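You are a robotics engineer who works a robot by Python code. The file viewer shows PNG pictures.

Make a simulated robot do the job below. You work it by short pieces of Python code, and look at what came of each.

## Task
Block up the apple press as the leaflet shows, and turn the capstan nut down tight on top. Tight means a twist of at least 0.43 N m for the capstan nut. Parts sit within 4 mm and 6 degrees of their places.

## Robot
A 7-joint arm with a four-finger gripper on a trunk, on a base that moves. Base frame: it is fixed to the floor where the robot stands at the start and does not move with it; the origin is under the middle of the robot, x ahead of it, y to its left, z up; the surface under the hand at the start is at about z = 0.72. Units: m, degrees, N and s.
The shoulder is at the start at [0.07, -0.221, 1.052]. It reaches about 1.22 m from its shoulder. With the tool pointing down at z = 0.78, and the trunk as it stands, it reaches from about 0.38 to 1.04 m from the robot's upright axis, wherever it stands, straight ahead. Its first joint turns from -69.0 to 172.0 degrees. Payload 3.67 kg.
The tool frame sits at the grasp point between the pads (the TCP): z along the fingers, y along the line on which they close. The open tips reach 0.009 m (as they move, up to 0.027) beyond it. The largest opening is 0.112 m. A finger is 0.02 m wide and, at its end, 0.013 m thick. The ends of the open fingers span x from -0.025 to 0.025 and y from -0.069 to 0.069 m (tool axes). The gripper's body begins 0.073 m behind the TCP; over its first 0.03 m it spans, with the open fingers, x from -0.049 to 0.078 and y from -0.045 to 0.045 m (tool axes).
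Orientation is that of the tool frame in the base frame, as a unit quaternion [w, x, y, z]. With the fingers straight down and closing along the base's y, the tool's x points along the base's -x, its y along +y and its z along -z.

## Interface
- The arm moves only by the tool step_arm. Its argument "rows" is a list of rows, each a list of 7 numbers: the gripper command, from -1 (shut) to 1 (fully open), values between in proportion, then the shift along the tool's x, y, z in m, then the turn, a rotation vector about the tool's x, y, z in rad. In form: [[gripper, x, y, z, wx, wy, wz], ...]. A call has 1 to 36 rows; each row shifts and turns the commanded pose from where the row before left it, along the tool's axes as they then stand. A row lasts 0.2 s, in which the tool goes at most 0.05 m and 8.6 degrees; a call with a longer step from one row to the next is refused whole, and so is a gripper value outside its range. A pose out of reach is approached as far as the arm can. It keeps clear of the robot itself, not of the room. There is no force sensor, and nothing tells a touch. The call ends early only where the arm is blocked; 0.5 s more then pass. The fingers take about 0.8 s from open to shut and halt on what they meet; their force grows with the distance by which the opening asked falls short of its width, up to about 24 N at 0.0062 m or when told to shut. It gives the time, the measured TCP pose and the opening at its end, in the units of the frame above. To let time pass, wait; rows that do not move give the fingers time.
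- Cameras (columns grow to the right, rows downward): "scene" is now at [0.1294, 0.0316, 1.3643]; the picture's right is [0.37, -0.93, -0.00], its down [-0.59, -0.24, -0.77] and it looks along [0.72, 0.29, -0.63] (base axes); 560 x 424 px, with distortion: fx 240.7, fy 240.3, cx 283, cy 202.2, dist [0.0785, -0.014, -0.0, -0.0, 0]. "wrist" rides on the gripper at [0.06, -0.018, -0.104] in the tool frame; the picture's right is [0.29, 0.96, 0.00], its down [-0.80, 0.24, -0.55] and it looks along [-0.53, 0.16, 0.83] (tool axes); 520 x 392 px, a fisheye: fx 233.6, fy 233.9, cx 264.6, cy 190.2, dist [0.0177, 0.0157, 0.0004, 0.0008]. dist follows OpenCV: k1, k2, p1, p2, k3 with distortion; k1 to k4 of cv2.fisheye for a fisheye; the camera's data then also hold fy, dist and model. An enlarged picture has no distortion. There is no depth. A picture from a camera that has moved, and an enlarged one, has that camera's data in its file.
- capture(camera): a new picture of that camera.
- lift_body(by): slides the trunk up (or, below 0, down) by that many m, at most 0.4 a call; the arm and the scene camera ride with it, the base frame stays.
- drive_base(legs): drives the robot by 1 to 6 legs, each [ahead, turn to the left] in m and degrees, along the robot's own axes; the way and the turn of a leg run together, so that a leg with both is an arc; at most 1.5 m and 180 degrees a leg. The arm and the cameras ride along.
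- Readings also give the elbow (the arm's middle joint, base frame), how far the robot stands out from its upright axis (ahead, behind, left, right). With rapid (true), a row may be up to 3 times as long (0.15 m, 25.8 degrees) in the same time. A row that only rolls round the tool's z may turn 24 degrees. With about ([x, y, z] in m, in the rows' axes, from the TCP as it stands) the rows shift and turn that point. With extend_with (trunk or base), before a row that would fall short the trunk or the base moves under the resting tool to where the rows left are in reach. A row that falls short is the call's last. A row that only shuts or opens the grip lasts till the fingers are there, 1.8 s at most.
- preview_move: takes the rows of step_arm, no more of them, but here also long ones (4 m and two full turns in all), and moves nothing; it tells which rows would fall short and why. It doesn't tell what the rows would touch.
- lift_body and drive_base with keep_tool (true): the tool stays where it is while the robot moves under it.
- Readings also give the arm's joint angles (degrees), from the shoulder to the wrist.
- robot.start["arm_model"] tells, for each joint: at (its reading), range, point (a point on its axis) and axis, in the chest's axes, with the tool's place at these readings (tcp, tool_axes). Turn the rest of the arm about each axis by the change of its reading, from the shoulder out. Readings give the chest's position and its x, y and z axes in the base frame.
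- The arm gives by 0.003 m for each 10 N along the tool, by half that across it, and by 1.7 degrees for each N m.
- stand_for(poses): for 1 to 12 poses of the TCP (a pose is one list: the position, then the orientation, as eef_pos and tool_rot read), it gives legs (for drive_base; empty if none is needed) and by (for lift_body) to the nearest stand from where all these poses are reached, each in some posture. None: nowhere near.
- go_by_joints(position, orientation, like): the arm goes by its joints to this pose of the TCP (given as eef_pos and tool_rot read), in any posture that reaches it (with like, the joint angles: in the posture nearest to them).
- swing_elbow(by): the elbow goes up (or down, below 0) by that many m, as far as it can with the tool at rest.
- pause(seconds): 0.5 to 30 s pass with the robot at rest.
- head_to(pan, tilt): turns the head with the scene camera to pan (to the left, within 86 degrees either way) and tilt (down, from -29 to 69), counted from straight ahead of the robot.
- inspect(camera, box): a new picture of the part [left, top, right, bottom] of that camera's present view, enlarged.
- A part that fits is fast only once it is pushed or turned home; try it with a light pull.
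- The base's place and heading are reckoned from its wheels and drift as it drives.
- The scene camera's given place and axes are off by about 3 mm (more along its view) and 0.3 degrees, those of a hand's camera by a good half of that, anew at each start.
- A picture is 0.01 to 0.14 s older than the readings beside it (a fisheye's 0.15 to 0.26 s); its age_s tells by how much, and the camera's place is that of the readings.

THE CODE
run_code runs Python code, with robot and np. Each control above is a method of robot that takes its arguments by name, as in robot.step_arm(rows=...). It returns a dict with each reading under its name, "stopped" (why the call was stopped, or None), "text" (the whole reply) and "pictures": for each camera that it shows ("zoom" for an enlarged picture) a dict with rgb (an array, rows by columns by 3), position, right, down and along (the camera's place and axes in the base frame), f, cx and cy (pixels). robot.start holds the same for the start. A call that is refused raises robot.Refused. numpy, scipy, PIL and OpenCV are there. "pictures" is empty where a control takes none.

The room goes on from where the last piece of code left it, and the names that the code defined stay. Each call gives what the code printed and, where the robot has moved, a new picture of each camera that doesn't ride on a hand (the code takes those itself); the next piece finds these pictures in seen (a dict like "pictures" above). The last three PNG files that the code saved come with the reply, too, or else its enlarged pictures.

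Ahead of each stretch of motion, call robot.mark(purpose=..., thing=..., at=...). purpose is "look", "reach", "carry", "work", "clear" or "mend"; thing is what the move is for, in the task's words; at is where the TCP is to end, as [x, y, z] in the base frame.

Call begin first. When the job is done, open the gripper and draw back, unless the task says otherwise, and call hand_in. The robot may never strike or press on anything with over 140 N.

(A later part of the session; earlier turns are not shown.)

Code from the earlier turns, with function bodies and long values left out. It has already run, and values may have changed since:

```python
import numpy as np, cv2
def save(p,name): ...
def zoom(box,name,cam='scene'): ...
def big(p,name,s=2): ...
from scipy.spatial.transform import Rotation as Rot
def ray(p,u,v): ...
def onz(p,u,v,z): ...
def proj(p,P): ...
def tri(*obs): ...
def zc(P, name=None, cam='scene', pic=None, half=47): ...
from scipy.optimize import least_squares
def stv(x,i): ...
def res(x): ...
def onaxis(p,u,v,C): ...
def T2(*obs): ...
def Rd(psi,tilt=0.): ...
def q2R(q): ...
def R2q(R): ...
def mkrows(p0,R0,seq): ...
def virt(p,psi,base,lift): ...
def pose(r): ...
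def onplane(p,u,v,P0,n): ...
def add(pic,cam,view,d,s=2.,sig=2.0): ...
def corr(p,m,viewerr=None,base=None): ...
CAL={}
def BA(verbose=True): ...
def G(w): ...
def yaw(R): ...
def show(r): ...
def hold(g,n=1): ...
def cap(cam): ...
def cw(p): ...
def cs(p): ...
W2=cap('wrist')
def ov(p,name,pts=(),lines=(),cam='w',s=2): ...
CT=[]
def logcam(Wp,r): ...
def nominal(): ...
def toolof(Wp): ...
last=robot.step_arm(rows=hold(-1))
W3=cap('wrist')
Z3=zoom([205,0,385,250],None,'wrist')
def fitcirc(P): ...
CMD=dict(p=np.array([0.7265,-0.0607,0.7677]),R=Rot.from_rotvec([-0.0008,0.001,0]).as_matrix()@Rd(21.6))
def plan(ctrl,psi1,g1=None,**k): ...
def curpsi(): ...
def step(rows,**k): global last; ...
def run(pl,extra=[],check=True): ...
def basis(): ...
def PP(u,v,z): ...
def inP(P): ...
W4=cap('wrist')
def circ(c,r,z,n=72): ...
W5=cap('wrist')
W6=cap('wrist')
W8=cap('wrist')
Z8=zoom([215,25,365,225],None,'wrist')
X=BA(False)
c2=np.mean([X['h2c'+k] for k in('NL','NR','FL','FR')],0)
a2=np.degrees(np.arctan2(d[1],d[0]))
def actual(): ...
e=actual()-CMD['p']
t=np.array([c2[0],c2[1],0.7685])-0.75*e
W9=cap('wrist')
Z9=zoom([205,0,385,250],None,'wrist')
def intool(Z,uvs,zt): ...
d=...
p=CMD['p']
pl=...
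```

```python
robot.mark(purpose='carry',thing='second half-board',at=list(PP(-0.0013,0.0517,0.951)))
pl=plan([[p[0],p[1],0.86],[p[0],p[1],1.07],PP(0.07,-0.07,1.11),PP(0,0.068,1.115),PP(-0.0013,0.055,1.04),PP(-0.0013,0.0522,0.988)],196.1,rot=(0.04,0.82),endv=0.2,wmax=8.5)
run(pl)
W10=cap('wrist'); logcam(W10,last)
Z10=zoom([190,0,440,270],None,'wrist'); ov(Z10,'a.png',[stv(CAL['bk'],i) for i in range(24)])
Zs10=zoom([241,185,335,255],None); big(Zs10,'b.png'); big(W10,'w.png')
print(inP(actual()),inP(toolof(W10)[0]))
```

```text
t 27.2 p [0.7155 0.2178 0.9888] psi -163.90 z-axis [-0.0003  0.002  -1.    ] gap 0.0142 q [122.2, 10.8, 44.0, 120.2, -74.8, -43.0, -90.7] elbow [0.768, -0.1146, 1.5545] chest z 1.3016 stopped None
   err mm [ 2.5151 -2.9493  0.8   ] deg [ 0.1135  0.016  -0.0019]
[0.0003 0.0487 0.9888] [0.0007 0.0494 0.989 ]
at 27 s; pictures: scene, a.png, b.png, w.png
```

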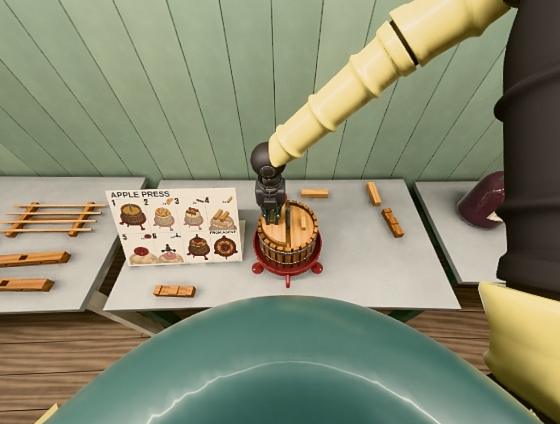

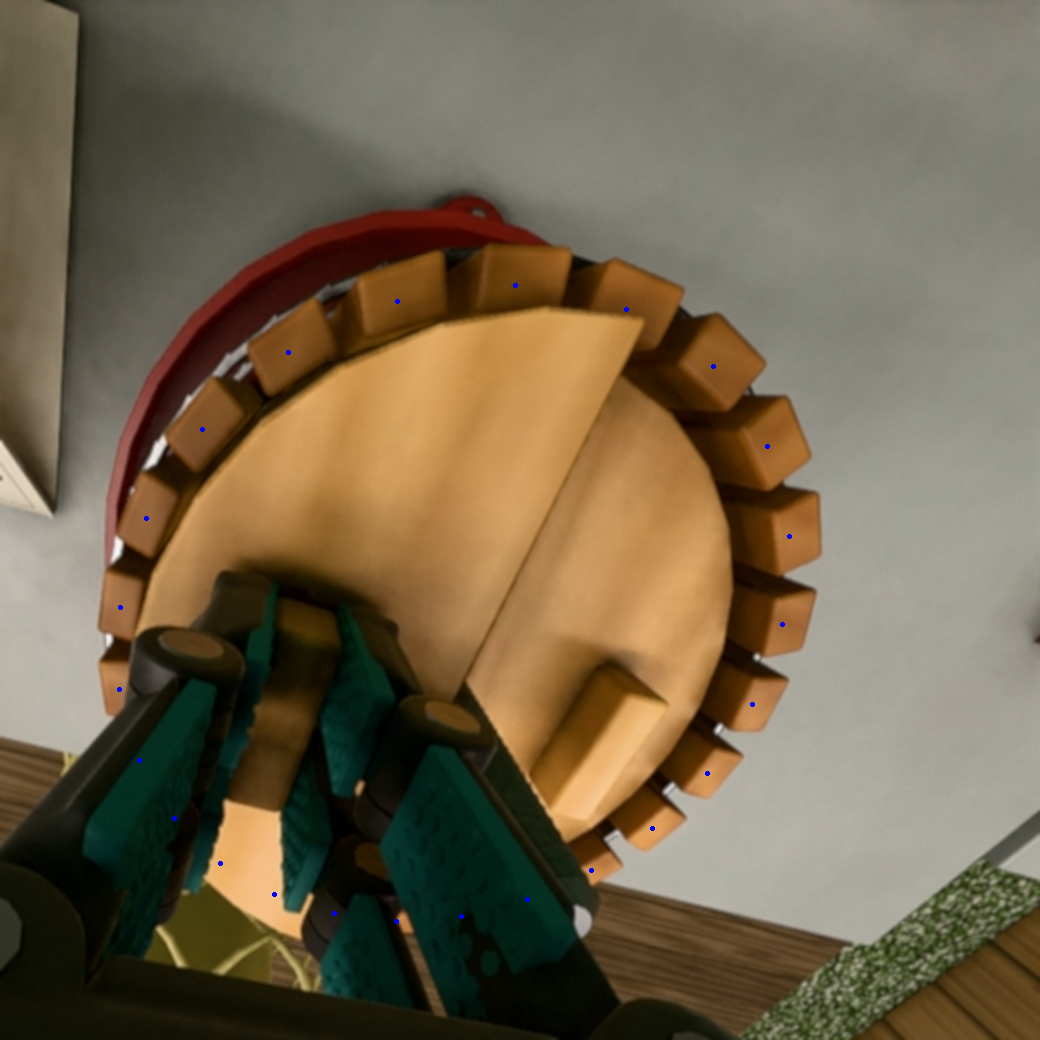

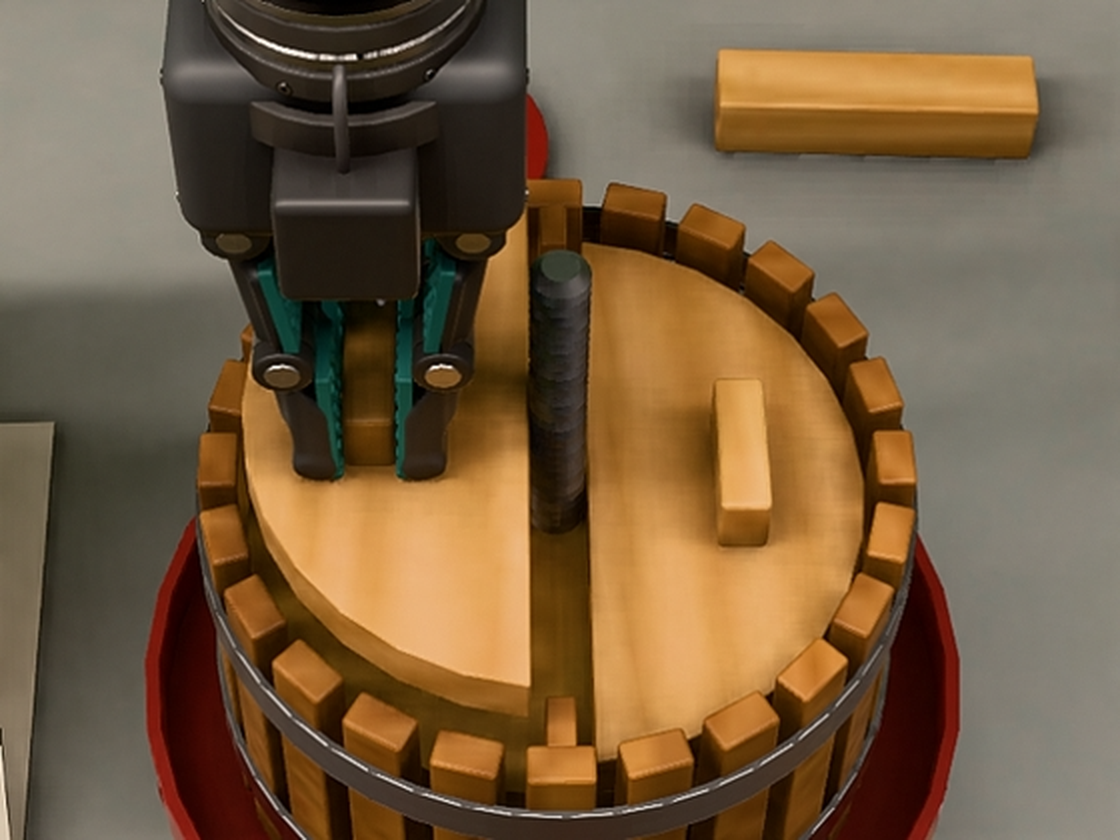

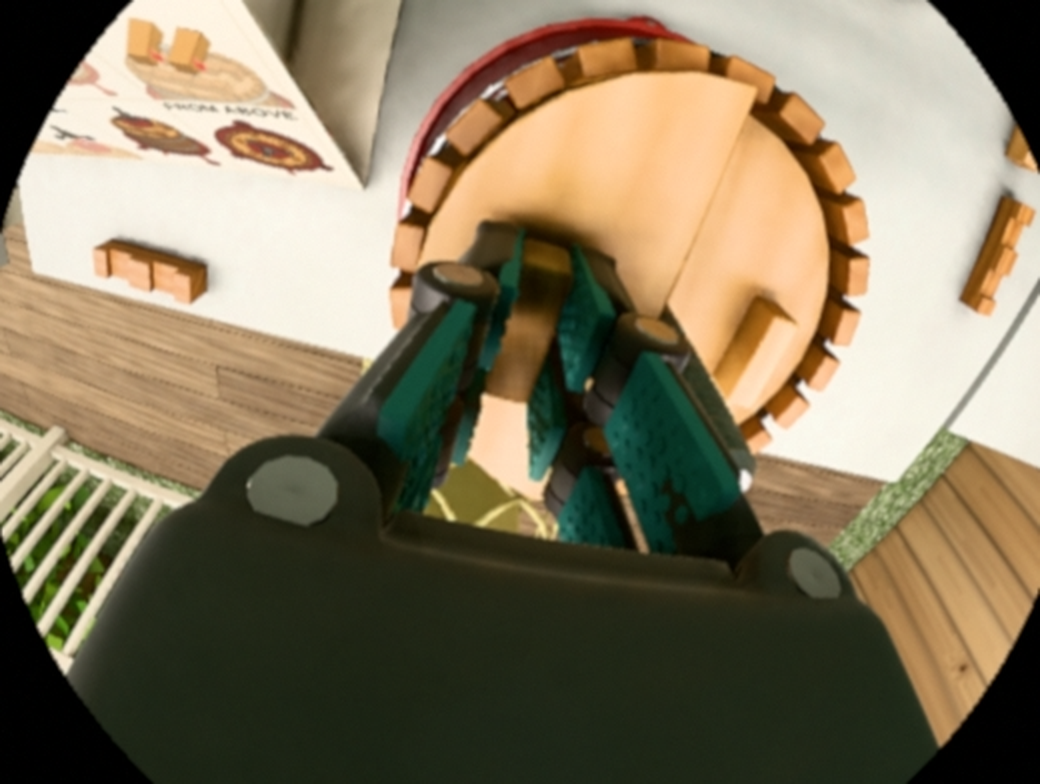

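```python
add(Z10,'w','W10',{('st',11):(723,362),('st',10):(776.5,443),('st',9):(797.5,533),('st',8):(790,623),('st',7):(758,703),('st',6):(709,770),('st',15):(292,349),('st',16):(206,424)},sig=2.5)
add(Zs10,'s','S10',{('st',0):(562,763),('st',23):(467,753),('st',22):(380,722),('st',21):(307,671),('st',18):(218,459),('st',9):(779,266),('st',6):(894,457),('st',2):(741,719),('st',4):(863,606),'screwtop':(561,266)})
X=BA()
qs=corr(Zs10,CAL['ms'],CAL['ve']['S10']); qw=corr(Z10,CAL['mw'],CAL['ve']['W10'])
zt=0.9595
print('N',inP(onz(qs,529/2,687/2,zt)),inP(onz(qs,528/2,716/2,zt-0.016)),inP(onz(qs,526/2,200/2,zt)))
for a in [inP(onz(qw,u/2,v/2,zt)) for u,v in [(644,319),(549,307),(442,323),(346,359),(262,420),(197,493),(152,575),(455,697)]]: print(a,np.hypot(a[0],a[1]))
print(inP(actual()),inP(toolof(W10)[0]+CAL['ve']['W10'][:3]),inP(CMD['p']))
print('board1',[inP(onz(qs,u/2,v/2,0.9215)) for u,v in [(583,242),(595,755)]],[inP(onz(qs,u/2,v/2,0.9422)) for u,v in [(715,379),(763,379),(720,510),(772,510)]])
```

```text
mw [ 0.0013  0.0004  0.0023 -0.001   0.0024  0.001 ] sd [0.0003 0.0004 0.0007 0.0011 0.0013 0.0013]
ms [-0.0027 -0.0008 -0.0052  0.0031 -0.0058 -0.0014] sd [0.001  0.0011 0.0011 0.0012 0.0014 0.0013]
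base [ 0.0012  0.0001 -0.0001 -0.0022]
basket [0.7294 0.1709 0.9321 0.0935 0.2838] 16.258355154695423 sd [0.0003 0.0003 0.0008 0.0001 0.0016]
g [-0.     -0.     -0.0001] rms 0.4710929021038016
S0 [ 0.0001 -0.0001 -0.0002  0.0002  0.0001 -0.    ]
S1 [-0.0001  0.0001  0.0002 -0.0001 -0.0001  0.0002]
S10 [-0.  0.  0.  0.  0.  0.]
S4 [ 0.0001  0.     -0.     -0.0001 -0.0001  0.    ]
W0 [-0.      0.0001  0.0001  0.0005  0.0002 -0.0001]
W1 [-0.0003 -0.     -0.0002 -0.0005 -0.0002  0.0005]
W10 [-0.0003  0.0002 -0.0002  0.0002  0.0003  0.    ]
W2 [ 0.0001  0.0005 -0.0002  0.0003  0.     -0.0001]
W4 [ 0.0007  0.0002  0.      0.0001 -0.0003 -0.0004]
W5 [-0.0007 -0.0003  0.0002 -0.0002  0.0004  0.0001]
W6 [ 0.0005 -0.0003  0.0004  0.     -0.0002  0.0001]
W8 [ 0.0001 -0.0003 -0.     -0.0002 -0.0001 -0.0001]
N [-0.0861  0.0083  0.9595] [-0.0857  0.0085  0.9435] [0.0694 0.0079 0.9595]
[0.0862 0.0083 0.9595] 0.08662529913328541
[0.083  0.0252 0.9595] 0.08668858709562294
[0.0757 0.042  0.9595] 0.08655027294621565
[0.066  0.0564 0.9595] 0.08685566340724762
[0.0526 0.0685 0.9595] 0.08637630474879185
[0.0369 0.0777 0.9595] 0.08597639303235165
[0.0183 0.0837 0.9595] 0.08565179149926545
[0.0106 0.0083 0.9595] 0.013453006966176637
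[-0.0002  0.0489  0.9888] [-0.0001  0.0499  0.9888] [-0.0018  0.0525  0.988 ]
board1 [array([ 0.0834, -0.0093,  0.9215]), array([-0.0854, -0.0091,  0.9215])] [array([ 0.0194, -0.0443,  0.9422]), array([ 0.0193, -0.0577,  0.9422]), array([-0.0234, -0.0436,  0.9422]), array([-0.0235, -0.0576,  0.9422])]
at 27 s; pictures: none, as the robot has not moved
```

```python
c=inP(CMD['p'])
run(plan([PP(c[0],c[1]+0.0007,0.984),PP(c[0],c[1]+0.0007,0.970)],196.1,vmax=0.008))
print(inP(actual()))
W11=cap('wrist'); logcam(W11,last); print(inP(toolof(W11)[0]))
Z11=zoom([190,0,440,270],None,'wrist'); big(Z11,'a.png')
Zs11=zoom([241,185,335,255],None); big(Zs11,'b.png')
```

```text
t 28.0 p [0.7149 0.2205 0.9713] psi -164.02 z-axis [ 0.  0. -1.] gap 0.0142 q [121.0, 9.5, 43.0, 119.6, -76.1, -41.8, -89.6] elbow [0.7698, -0.1039, 1.5456] chest z 1.3016 stopped None
   err mm [ 2.1111 -0.9213  1.3   ] deg [ 0.      0.     -0.1154]
[-0.      0.0517  0.9713]
[0.001  0.0507 0.9717]
at 28 s; pictures: scene, a.png, b.png
```

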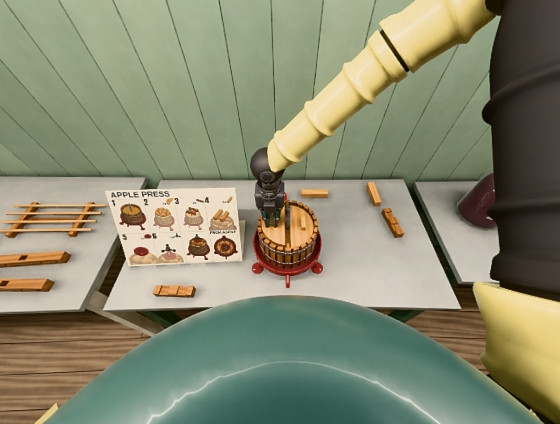

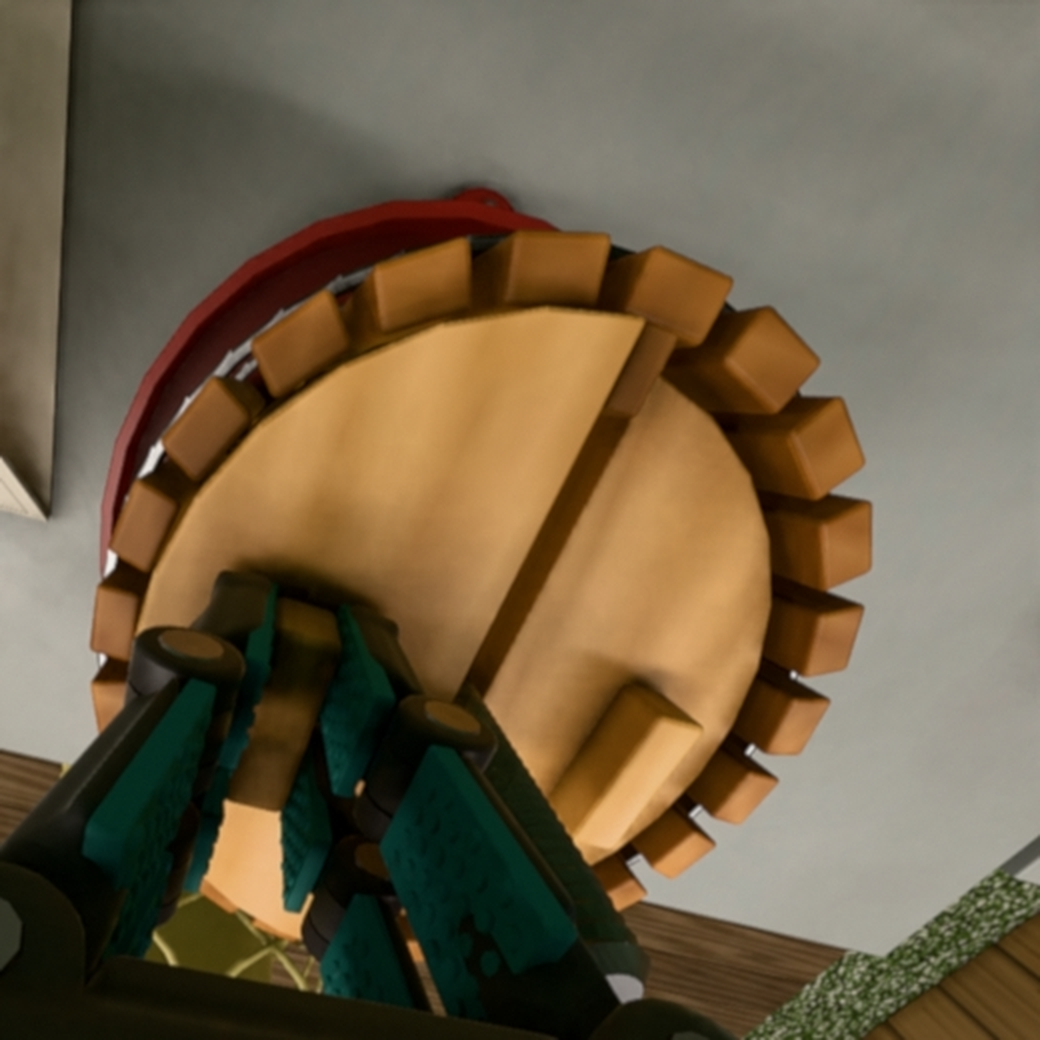

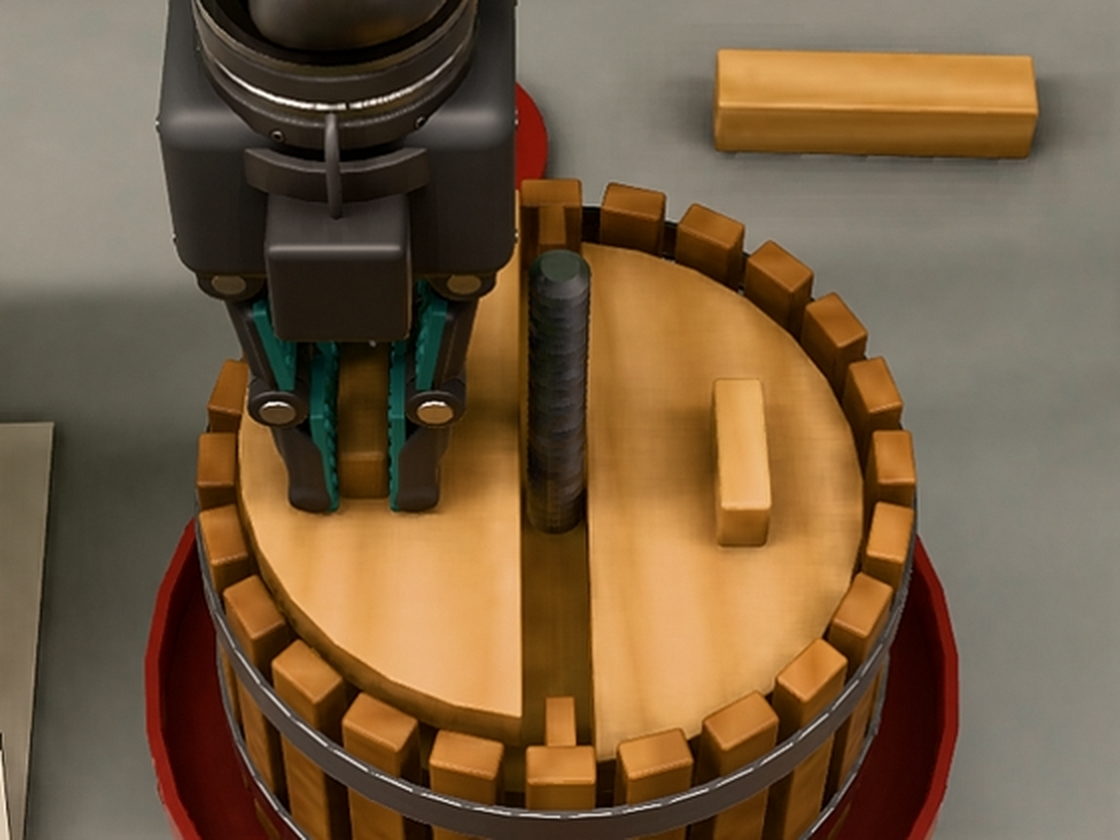

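```python
c=inP(CMD['p'])
run(plan([PP(c[0]-0.0008,c[1]-0.0004,0.9495)],196.2,vmax=0.011))
robot.mark(purpose='clear',thing='second half-board',at=[CMD['p'][0],CMD['p'][1],1.0])
step(hold(G(0.026)))
Zs12=zoom([241,185,335,255],None); big(Zs12,'b.png')
cn=np.mean([X['n2'+k] for k in('NL','NR','FL','FR')],0); d=X['n2FL']+X['n2FR']-X['n2NL']-X['n2NR']; an=np.degrees(np.arctan2(d[1],d[0])); print(cn,an,inP(cn))
p=CMD['p']
pl=plan([[p[0],p[1],1.0],[p[0],p[1],1.10],PP(0.06,-0.15,1.10),[cn[0],cn[1],1.0],[cn[0],cn[1],0.815]],an+90,G(0.046),rot=(0.15,0.85),gr=(0.3,0.7),endv=0.25)
for P,R,g in pl['seq']: print(inP(P),round(yaw(R),1))
```

```text
t 29.0 p [0.7137 0.2212 0.9513] psi -163.90 z-axis [-0.004  -0.0006 -1.    ] gap 0.0142 q [119.6, 8.4, 41.6, 119.1, -77.8, -40.2, -88.4] elbow [0.7739, -0.093, 1.5349] chest z 1.3017 stopped None
   err mm [1.5671 0.3866 1.8   ] deg [-0.0323  0.2269 -0.1019]
t 29.5 p [0.7145 0.2205 0.9507] psi -164.13 z-axis [-0.0023  0.0017 -1.    ] gap 0.0255 q [119.6, 8.3, 41.6, 119.0, -77.8, -40.1, -88.3] elbow [0.7739, -0.093, 1.5349] chest z 1.3017 stopped None
   err mm [ 2.3671 -0.3134  1.2   ] deg [ 0.0973  0.1297 -0.3289]
[ 0.982  -0.2205  0.749 ] 26.172714751583314 [ 0.1329 -0.4465  0.749 ]
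[-0.0026  0.0528  0.9747] -163.8
[-0.0026  0.0528  1.0206] -163.8
[-0.0016  0.0497  1.066 ] -163.8
[0.0089 0.0154 1.0923] -170.0
[ 0.0223 -0.0278  1.0994] -176.5
[ 0.0357 -0.0716  1.0994] 176.9
[ 0.0484 -0.1154  1.0953] 170.3
[ 0.0606 -0.1591  1.088 ] 163.7
[ 0.0721 -0.2024  1.0783] 157.2
[ 0.0832 -0.2453  1.0667] 150.6
[ 0.0939 -0.2879  1.0534] 144.0
[ 0.1041 -0.3295  1.0372] 137.5
[ 0.1134 -0.3674  1.0133] 130.9
[ 0.1212 -0.399   0.9811] 124.3
[ 0.1269 -0.4224  0.9422] 117.7
[ 0.1306 -0.4372  0.8991] 116.2
[ 0.1324 -0.4447  0.8539] 116.2
[ 0.1328 -0.4463  0.8265] 116.2
[ 0.1329 -0.4465  0.815 ] 116.2
at 30 s; pictures: scene, b.png
```

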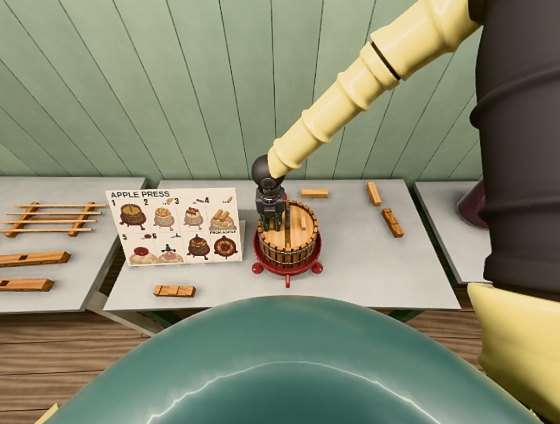

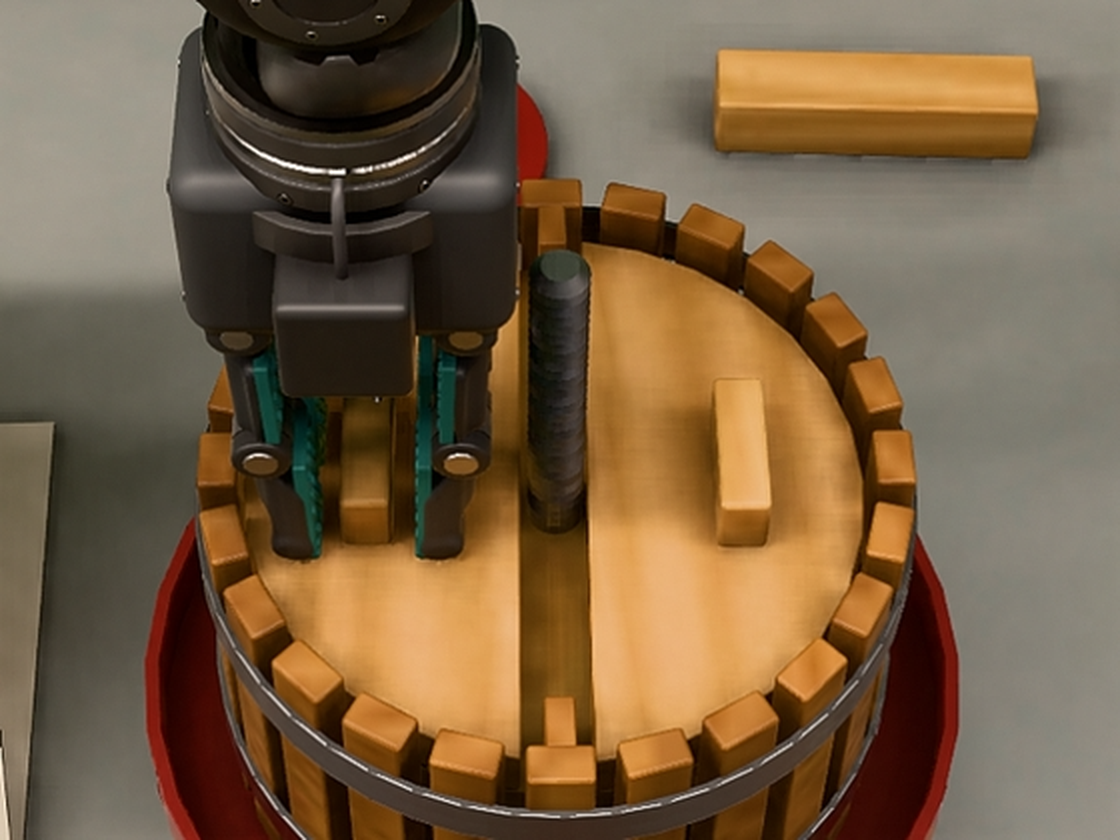

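```python
robot.mark(purpose='reach',thing='first notched block',at=[cn[0],cn[1],0.77])
run(pl)
W13=cap('wrist'); logcam(W13,last)
Z13=zoom([180,60,370,230],None,'wrist'); ov(Z13,'a.png',[X[k] for k in X if k.startswith('n2')])
Zs13=zoom([241,185,335,255],None); big(Zs13,'b.png'); big(W13,'w.png')
print(toolof(W13)[0])
```

```text
t 33.8 p [ 0.9832 -0.2208  0.8157] psi 116.40 z-axis [ 0. -0. -1.] gap 0.0457 q [113.7, 43.9, 17.6, 96.9, -70.5, -35.1, -69.0] elbow [0.7617, -0.4088, 1.4234] chest z 1.3018 stopped None
   err mm [ 1.2497 -0.2806  0.7   ] deg [-0.     -0.      0.2295]
[ 0.9831 -0.2223  0.8164]
at 34 s; pictures: scene, a.png, b.png, w.png
```

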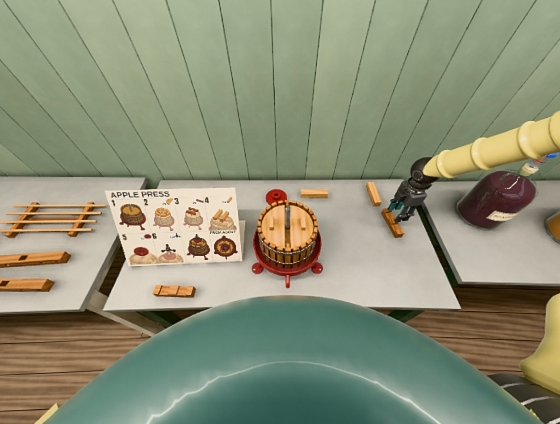

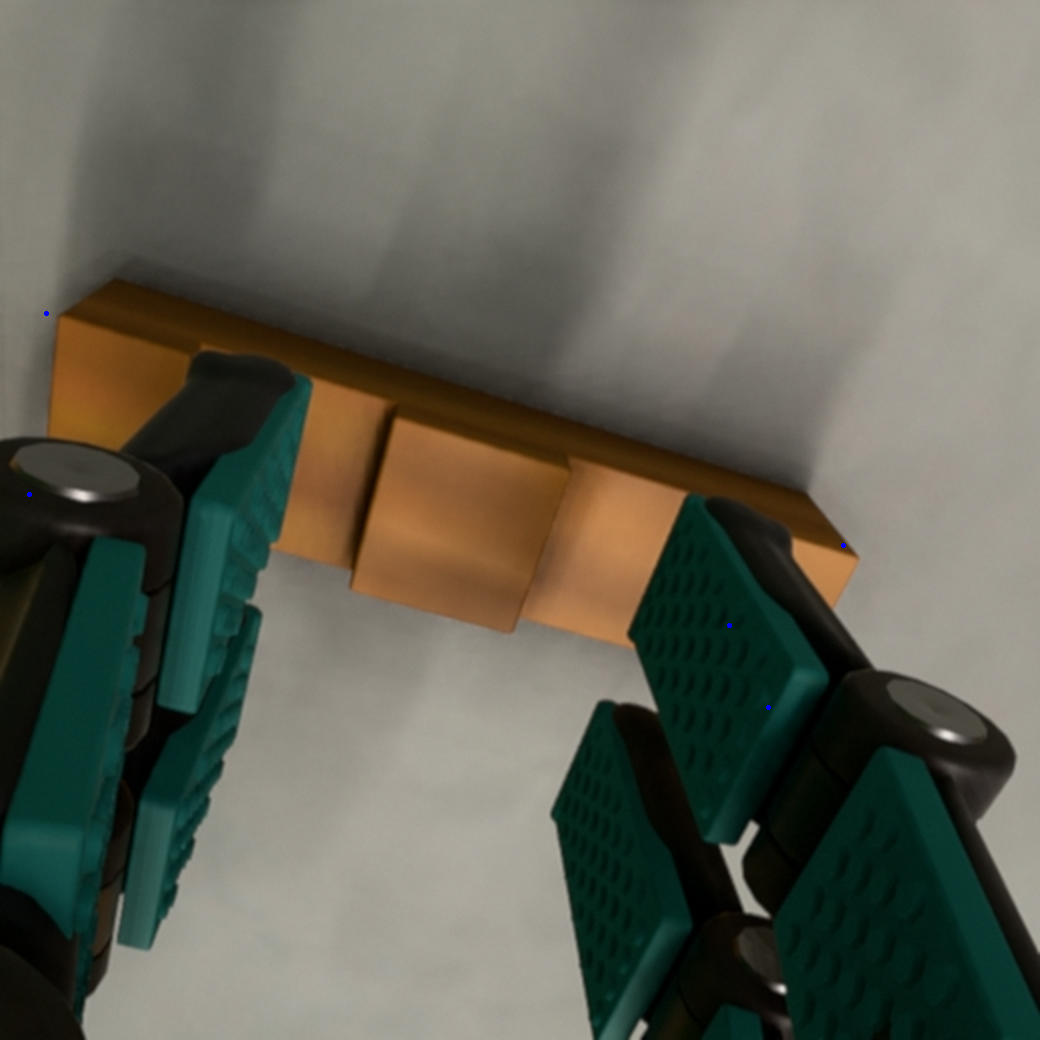

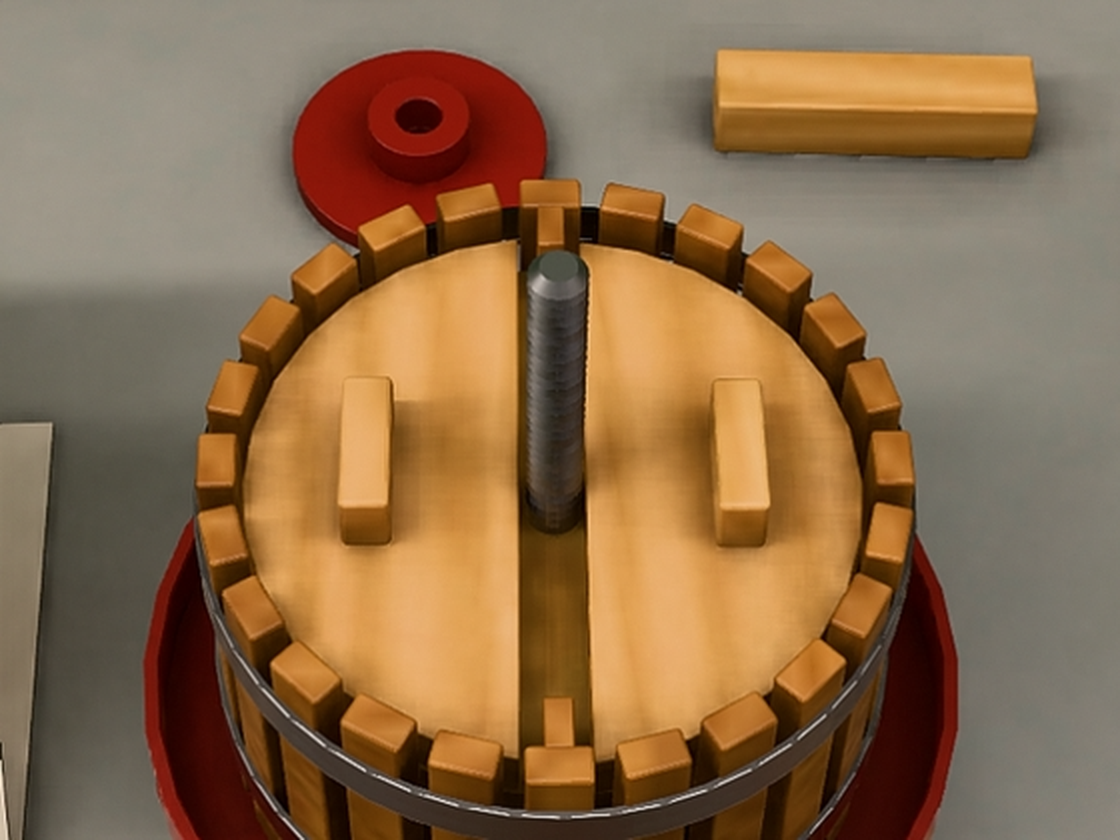

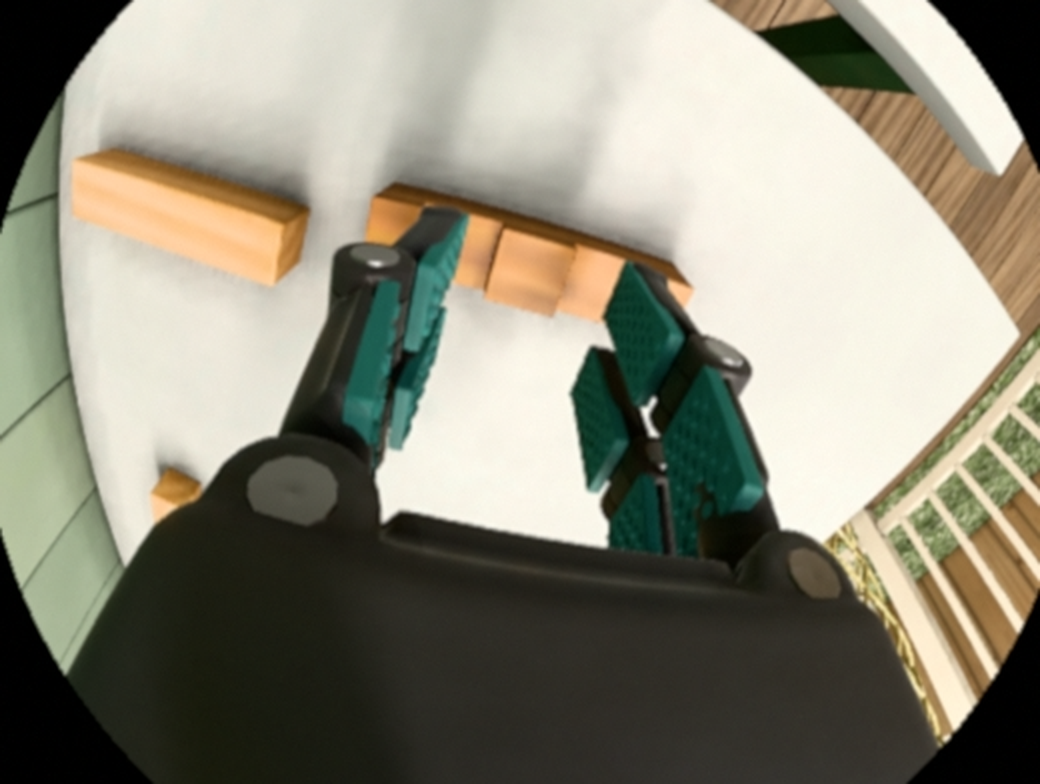

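```python
def fitn(q,pts,x0,z0=0.72,fix=None):
    def model(x,k):
        cx,cy,a,L,Wd,H,h,dn=x; sa,sb,kind=k
        al={'e':L/2,'h':h}[kind[0]]*sa; z={'t':H,'b':0,'n':H-dn}[kind[1]]
        return [cx+al*np.cos(a)-sb*Wd/2*np.sin(a),cy+al*np.sin(a)+sb*Wd/2*np.cos(a),z0+z]
    def f(x):
        r=[(proj(q,model(x,k))[0]*2-uv)/2 for k,uv in pts]
        return np.concatenate(r+[(x[3:]-np.array(x0[3:]))/0.003])
    o=least_squares(f,x0,x_scale=0.001); print(o.x,np.degrees(o.x[2]),'rms',np.std(o.fun)); return o.x
xn2=fitn(cw(Z13),[((1,-1,'et'),(60,316)),((1,-1,'eb'),(115,278)),((-1,-1,'et'),(859,557)),((-1,-1,'eb'),(807,492)),((1,-1,'ht'),(399,417)),((-1,-1,'ht'),(572,468)),((-1,1,'ht'),(513,633)),((1,1,'ht'),(350,588)),((1,-1,'hn'),(394,402)),((-1,-1,'hn'),(567,455))],[cn[0],cn[1],np.radians(an),0.129,0.03,0.03,0.014,0.008])
Z13b=zoom([25,55,175,165],None,'wrist'); ov(Z13b,'a.png',[X[k] for k in X if k.startswith('p2')])
add(Zs13,'s','S13',{('st',0):(560,763),('st',23):(465,753),('st',22):(378,722),('st',21):(305,671),('st',18):(216,460),('st',9):(777,267),('st',6):(892,457),('st',2):(739,719),('st',4):(861,606),('st',12):(550,193),('st',15):(324,268),'screwtop':(559,266)})
X=BA(False); qs=corr(Zs13,CAL['ms'],CAL['ve']['S13'])
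for z in (0.941,): print([inP(onz(qs,u/2,v/2,z)) for u,v in [(714,379),(762,379),(719,510),(770,510),(343,377),(392,377),(339,507),(389,507)]])
print([inP(onz(qs,u/2,v/2,0.921)) for u,v in [(582,242),(594,757),(517,240),(519,757),(721,546),(767,546),(343,544),(390,544)]])
```

```text
[ 0.9805 -0.2219  0.4605  0.1283  0.0292  0.0312  0.0142  0.0076] 26.385576022114588 rms 0.5827272061123062
[array([ 0.0202, -0.0447,  0.941 ]), array([ 0.0202, -0.058 ,  0.941 ]), array([-0.0226, -0.044 ,  0.941 ]), array([-0.0227, -0.0577,  0.941 ]), array([0.0214, 0.0587, 0.941 ]), array([0.0214, 0.045 , 0.941 ]), array([-0.0212,  0.0584,  0.941 ]), array([-0.0212,  0.0449,  0.941 ])]
[array([ 0.0838, -0.0095,  0.921 ]), array([-0.0856, -0.0093,  0.921 ]), array([0.0847, 0.0098, 0.921 ]), array([-0.0856,  0.0103,  0.921 ]), array([-0.0217, -0.0457,  0.921 ]), array([-0.0217, -0.0583,  0.921 ]), array([-0.0205,  0.0583,  0.921 ]), array([-0.0206,  0.0454,  0.921 ])]
at 34 s; pictures: a.png
```

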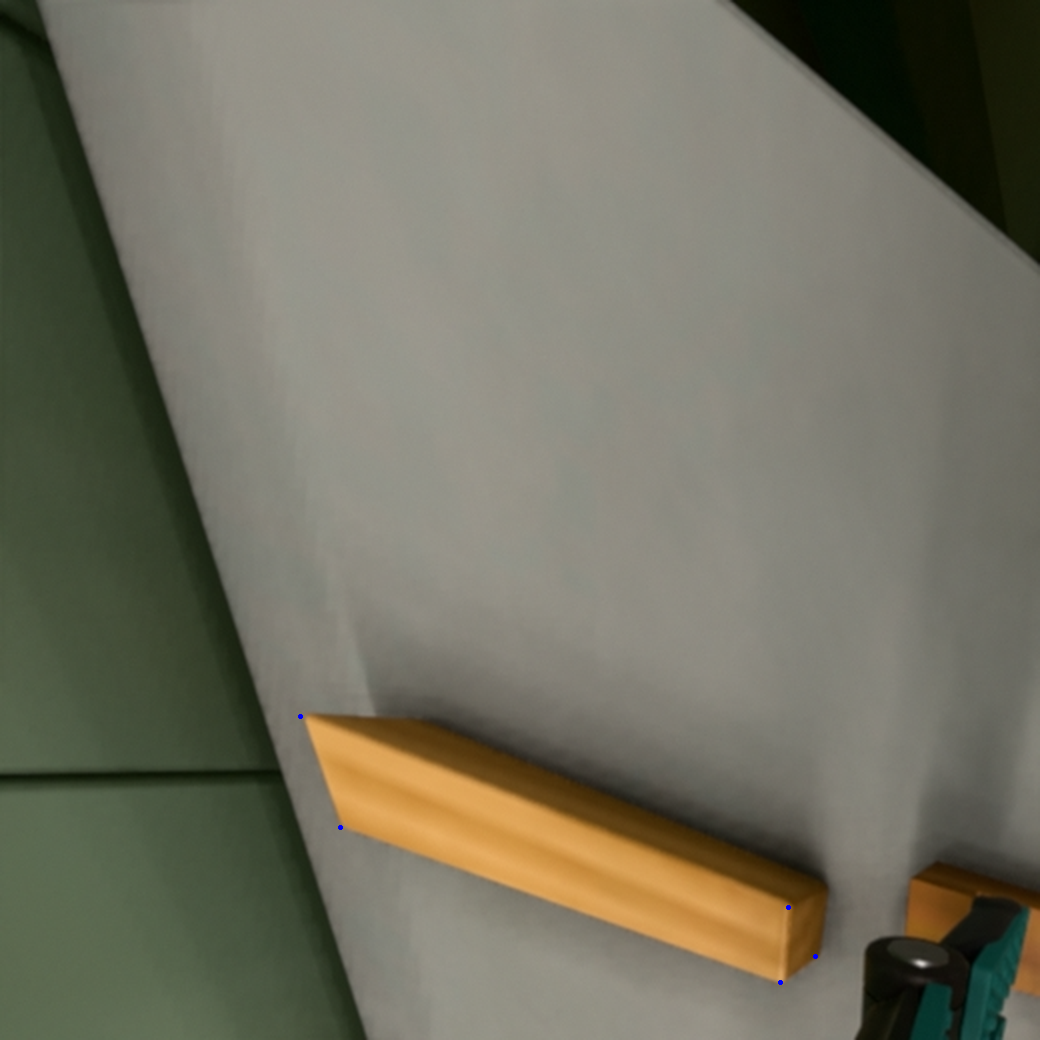

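```python
add(Z13b,'w','W13',{'p2FR':(305,714),'p2FL':(342,828),'p2NR':(787,902),'p2NL':(782,983)},sig=3)
t=np.array([xn2[0]-0.001,xn2[1]+0.0007,0.7705])
run(plan([[t[0],t[1],0.795],t],116.25,G(0.044),vmax=0.02))
print(actual()-[xn2[0],xn2[1],0.7436+0.027])
W14=cap('wrist'); logcam(W14,last); print(toolof(W14)[0])
Zs14=zc([xn2[0],xn2[1],0.76],'b.png')
Z14=zoom([150,60,400,290],None,'wrist'); big(Z14,'a.png')
```

```text
t 34.9 p [ 0.9795 -0.222   0.7703] psi 116.40 z-axis [ 0. -0. -1.] gap 0.0443 q [108.8, 42.2, 17.7, 94.5, -70.8, -31.5, -68.4] elbow [0.7771, -0.3926, 1.3983] chest z 1.3018 stopped None
   err mm [ 0.021  -0.7504 -0.2   ] deg [-0.     -0.      0.1522]
[-0.001  -0.0001 -0.0003]
[ 0.979  -0.2216  0.7721]
at 35 s; pictures: scene, b.png, a.png
```

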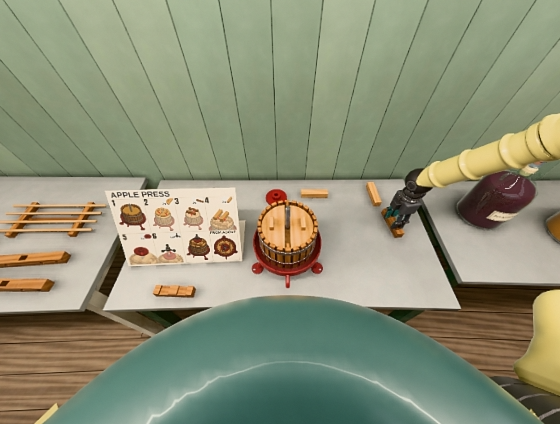

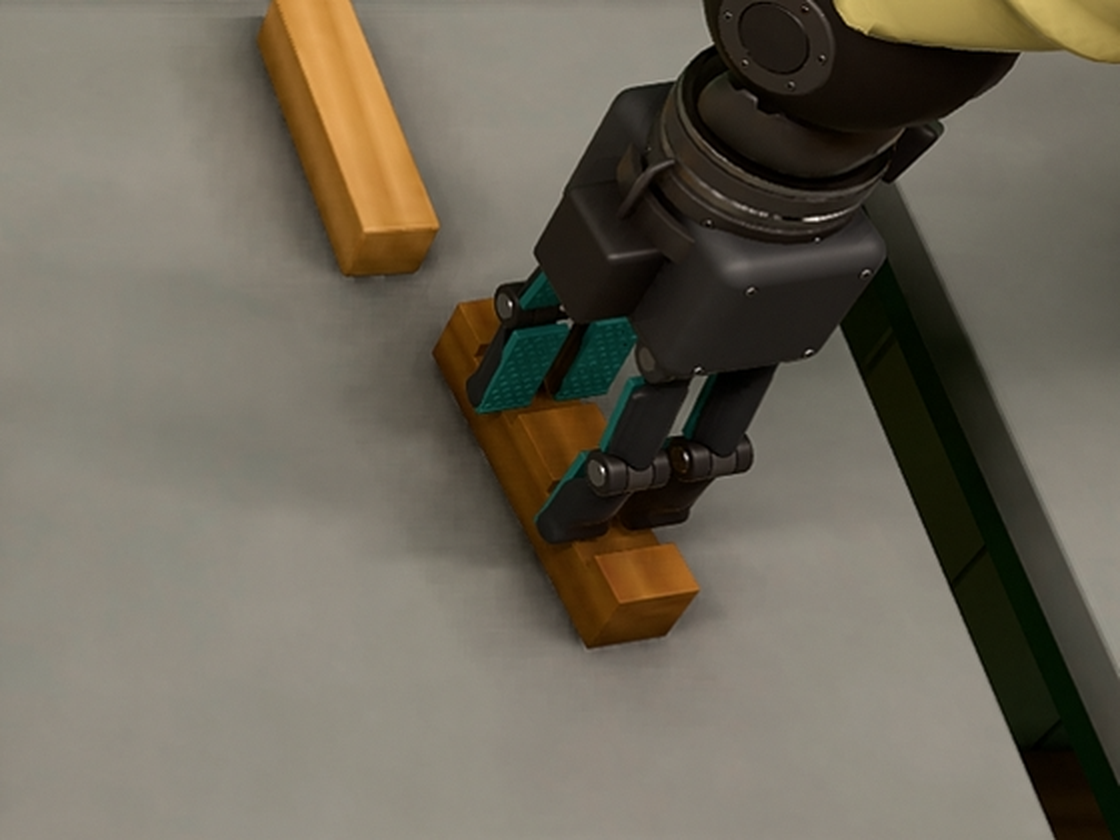

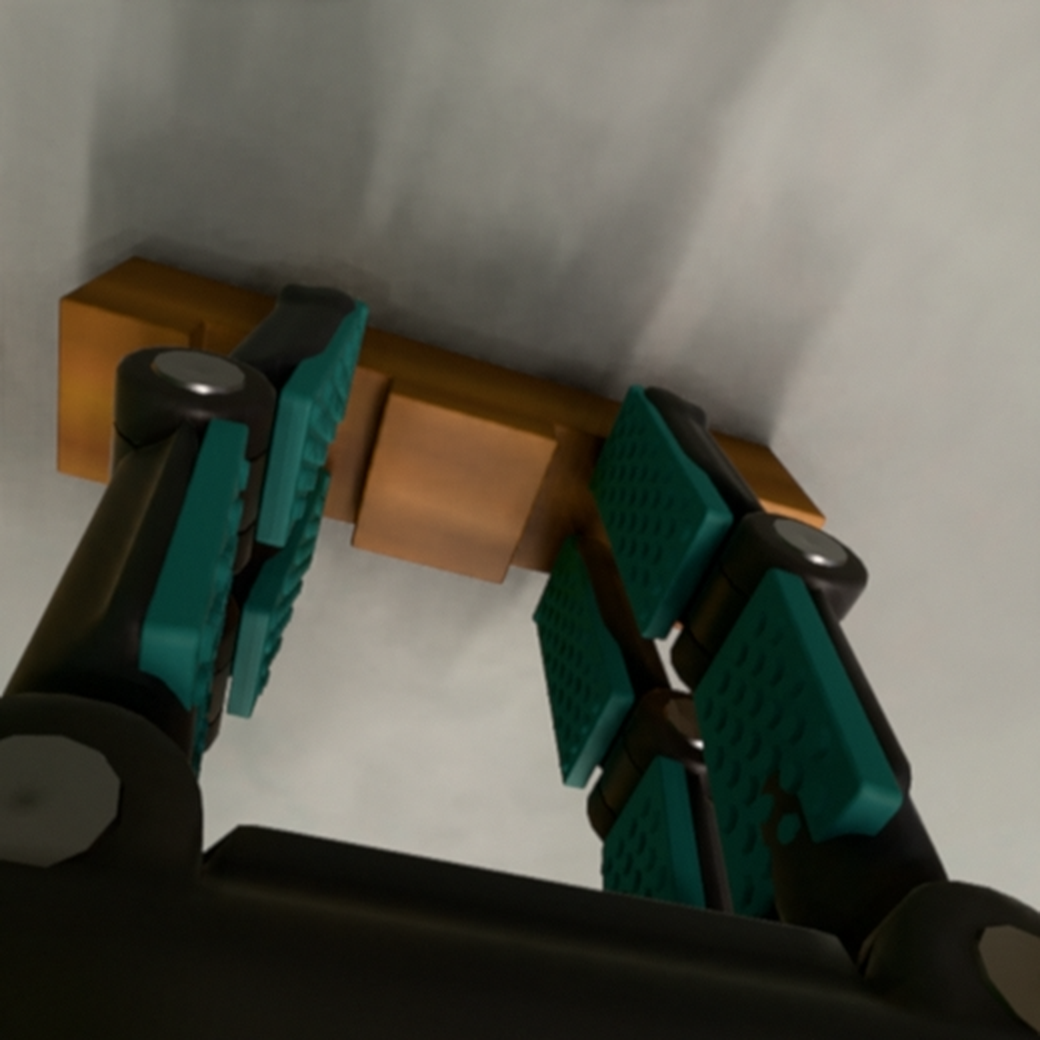

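```python
NB=dict(L=0.1283,W=0.0295,H=0.031,h=0.0142,d=0.0078)
def nbpt(k):
    sa,sb,kind=k; al={'e':NB['L']/2,'h':NB['h']}[kind[0]]*sa; z={'t':0,'b':NB['H'],'n':NB['d']}[kind[1]]
    return np.array([-sb*NB['W']/2,-al,z])   # tool-like axes, origin at the top middle
def pnp_tool(Z,pts,fn,x0,tilt_sd=0.02):
    p_,R_=toolof(Z); q=cw(Z); M=np.array([fn(k) for k,_ in pts]); uv=np.array([b for _,b in pts])
    def f(x): return np.concatenate([((proj(q,p_+(R_@(Rot.from_rotvec(x[3:]).as_matrix()@M.T+x[:3,None])).T)*2-uv)/2).ravel(),x[3:5]/tilt_sd])
    o=least_squares(f,list(x0)+[0,0,0],x_scale=0.001); print('in tool',o.x[:3],'deg',np.degrees(o.x[3:]),'rms %.2f'%np.std(o.fun)); return o.x
pnp_tool(Z14,[((1,-1,'et'),(61,299)),((1,-1,'eb'),(133,256)),((1,1,'et'),(57,471)),((-1,-1,'et'),(826,521)),((-1,-1,'eb'),(769,444)),((1,-1,'ht'),(391,391)),((-1,-1,'ht'),(556,441)),((-1,1,'ht'),(502,583)),((1,1,'ht'),(353,544))],nbpt,[0,0,0.02],0.003)
```

```text
in tool [ 0.     -0.0015  0.0194] deg [0.0339 0.0714 0.0573] rms 0.77
at 35 s; pictures: none, as the robot has not moved
```

```python
step(hold(-1))
W15=cap('wrist'); logcam(W15,last)
Z15=zoom([150,60,400,290],None,'wrist'); big(Z15,'a.png')
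```

```text
t 35.6 p [ 0.9791 -0.2218  0.7713] psi 116.40 z-axis [ 0. -0. -1.] gap 0.0288 q [108.8, 42.3, 17.8, 94.4, -70.7, -31.6, -68.6] elbow [0.7796, -0.3914, 1.3986] chest z 1.3017 stopped None
   err mm [-0.379  -0.5504  0.8   ] deg [-0.     -0.      0.1522]
at 36 s; pictures: scene, a.png
```

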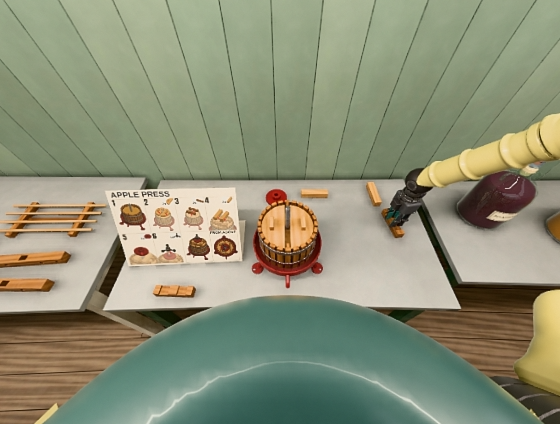

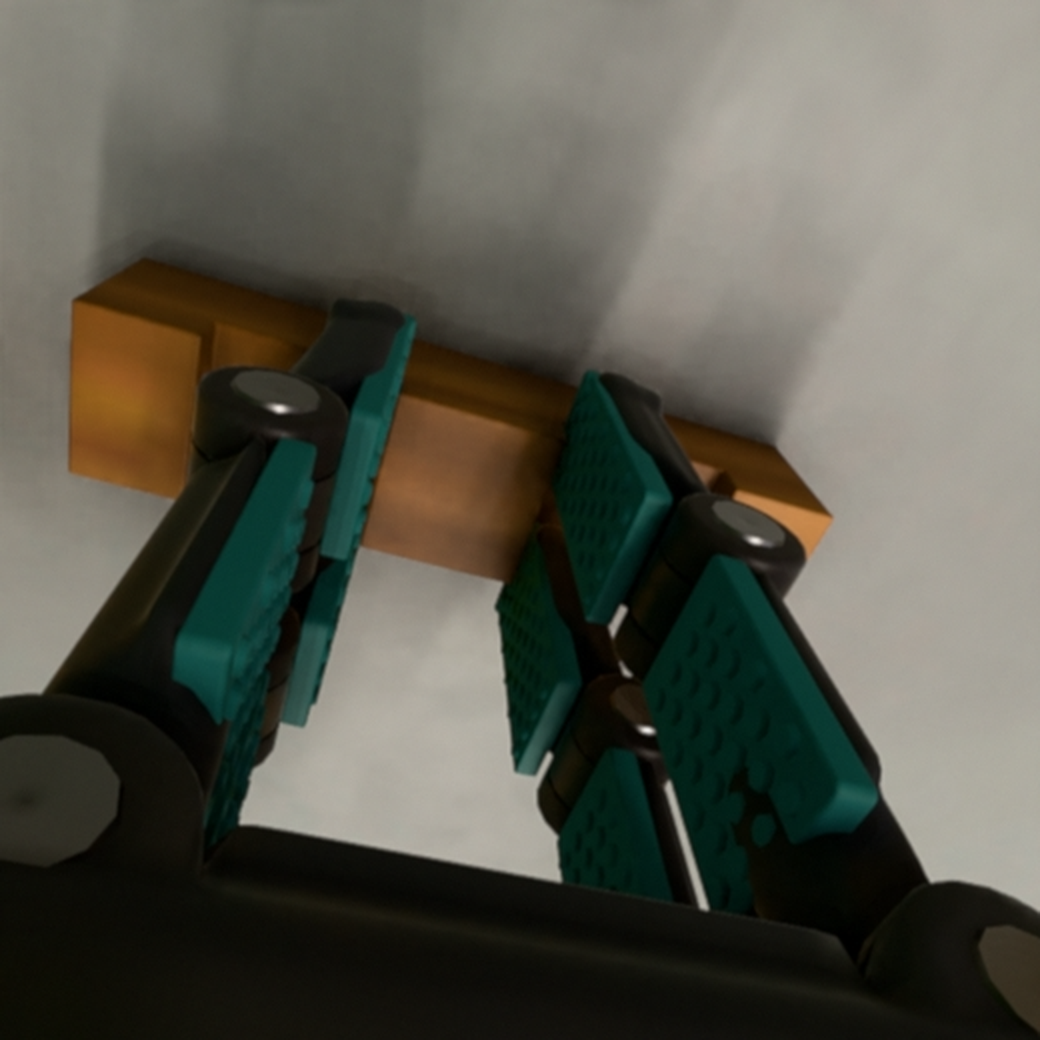

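```python
ih=pnp_tool(Z15,[((1,-1,'et'),(73,300)),((1,-1,'eb'),(145,258)),((1,1,'et'),(68,470)),((-1,-1,'et'),(833,518)),((-1,-1,'eb'),(776,444))],nbpt,[0,0,0.02],0.003)
robot.mark(purpose='carry',thing='first notched block',at=list(PP(0.038,0,0.9715)))
p=CMD['p']
pl=plan([[p[0],p[1],0.84],[p[0],p[1],1.0],PP(0.07,-0.15,1.05),PP(0.05,0.0,1.045),PP(0.039,0,1.02),PP(0.039,0,0.997)],16.1,rot=(0.06,0.75),endv=0.2)
for P,R,g in pl['seq']: print(inP(P),round(yaw(R),1))
run(pl)
W16=cap('wrist'); logcam(W16,last); print(inP(actual()),inP(toolof(W16)[0]))
Z16=zoom([150,60,400,290],None,'wrist'); ov(Z16,'a.png',[stv(CAL['bk'],i) for i in range(24)])
Zs16=zoom([241,185,335,255],None); big(Zs16,'b.png')
```

```text
in tool [ 0.0002 -0.0001  0.02  ] deg [-0.0537  0.0337 -0.0643] rms 0.66
[ 0.1303 -0.4465  0.7952] 116.2
[ 0.1303 -0.4465  0.8361] 111.3
[ 0.1303 -0.4465  0.8744] 103.3
[ 0.1303 -0.4465  0.9128] 95.2
[ 0.129  -0.4403  0.9503] 87.2
[ 0.1243 -0.4173  0.9801] 79.2
[ 0.1178 -0.3853  1.0001] 71.2
[ 0.1107 -0.3501  1.0133] 63.2
[ 0.1032 -0.3136  1.0222] 55.2
[ 0.0957 -0.2765  1.0286] 47.2
[ 0.0884 -0.2393  1.0343] 39.2
[ 0.0812 -0.202   1.0393] 31.2
[ 0.0743 -0.1645  1.0435] 23.2
[ 0.0677 -0.126   1.0466] 16.1
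[ 0.0609 -0.0816  1.0477] 16.1
[ 0.0545 -0.0372  1.0451] 16.1
[0.0436 0.     1.0302] 16.1
[ 0.0392 -0.      1.006 ] 16.1
[ 0.039 -0.     0.997] 16.1
t 40.0 p [0.7676 0.1803 0.9959] psi 16.10 z-axis [ 0.0034  0.0045 -1.    ] gap 0.0291 q [136.9, -6.6, 21.8, 118.5, -29.2, -21.3, 47.7] elbow [0.6611, 0.0057, 1.6511] chest z 1.3008 stopped None
   err mm [ 0.7588 -1.5072 -1.1   ] deg [ 0.2591 -0.1949 -0.0019]
[ 0.0393 -0.0017  0.9959] [ 0.0393 -0.0016  0.9974]
at 40 s; pictures: scene, a.png, b.png
```

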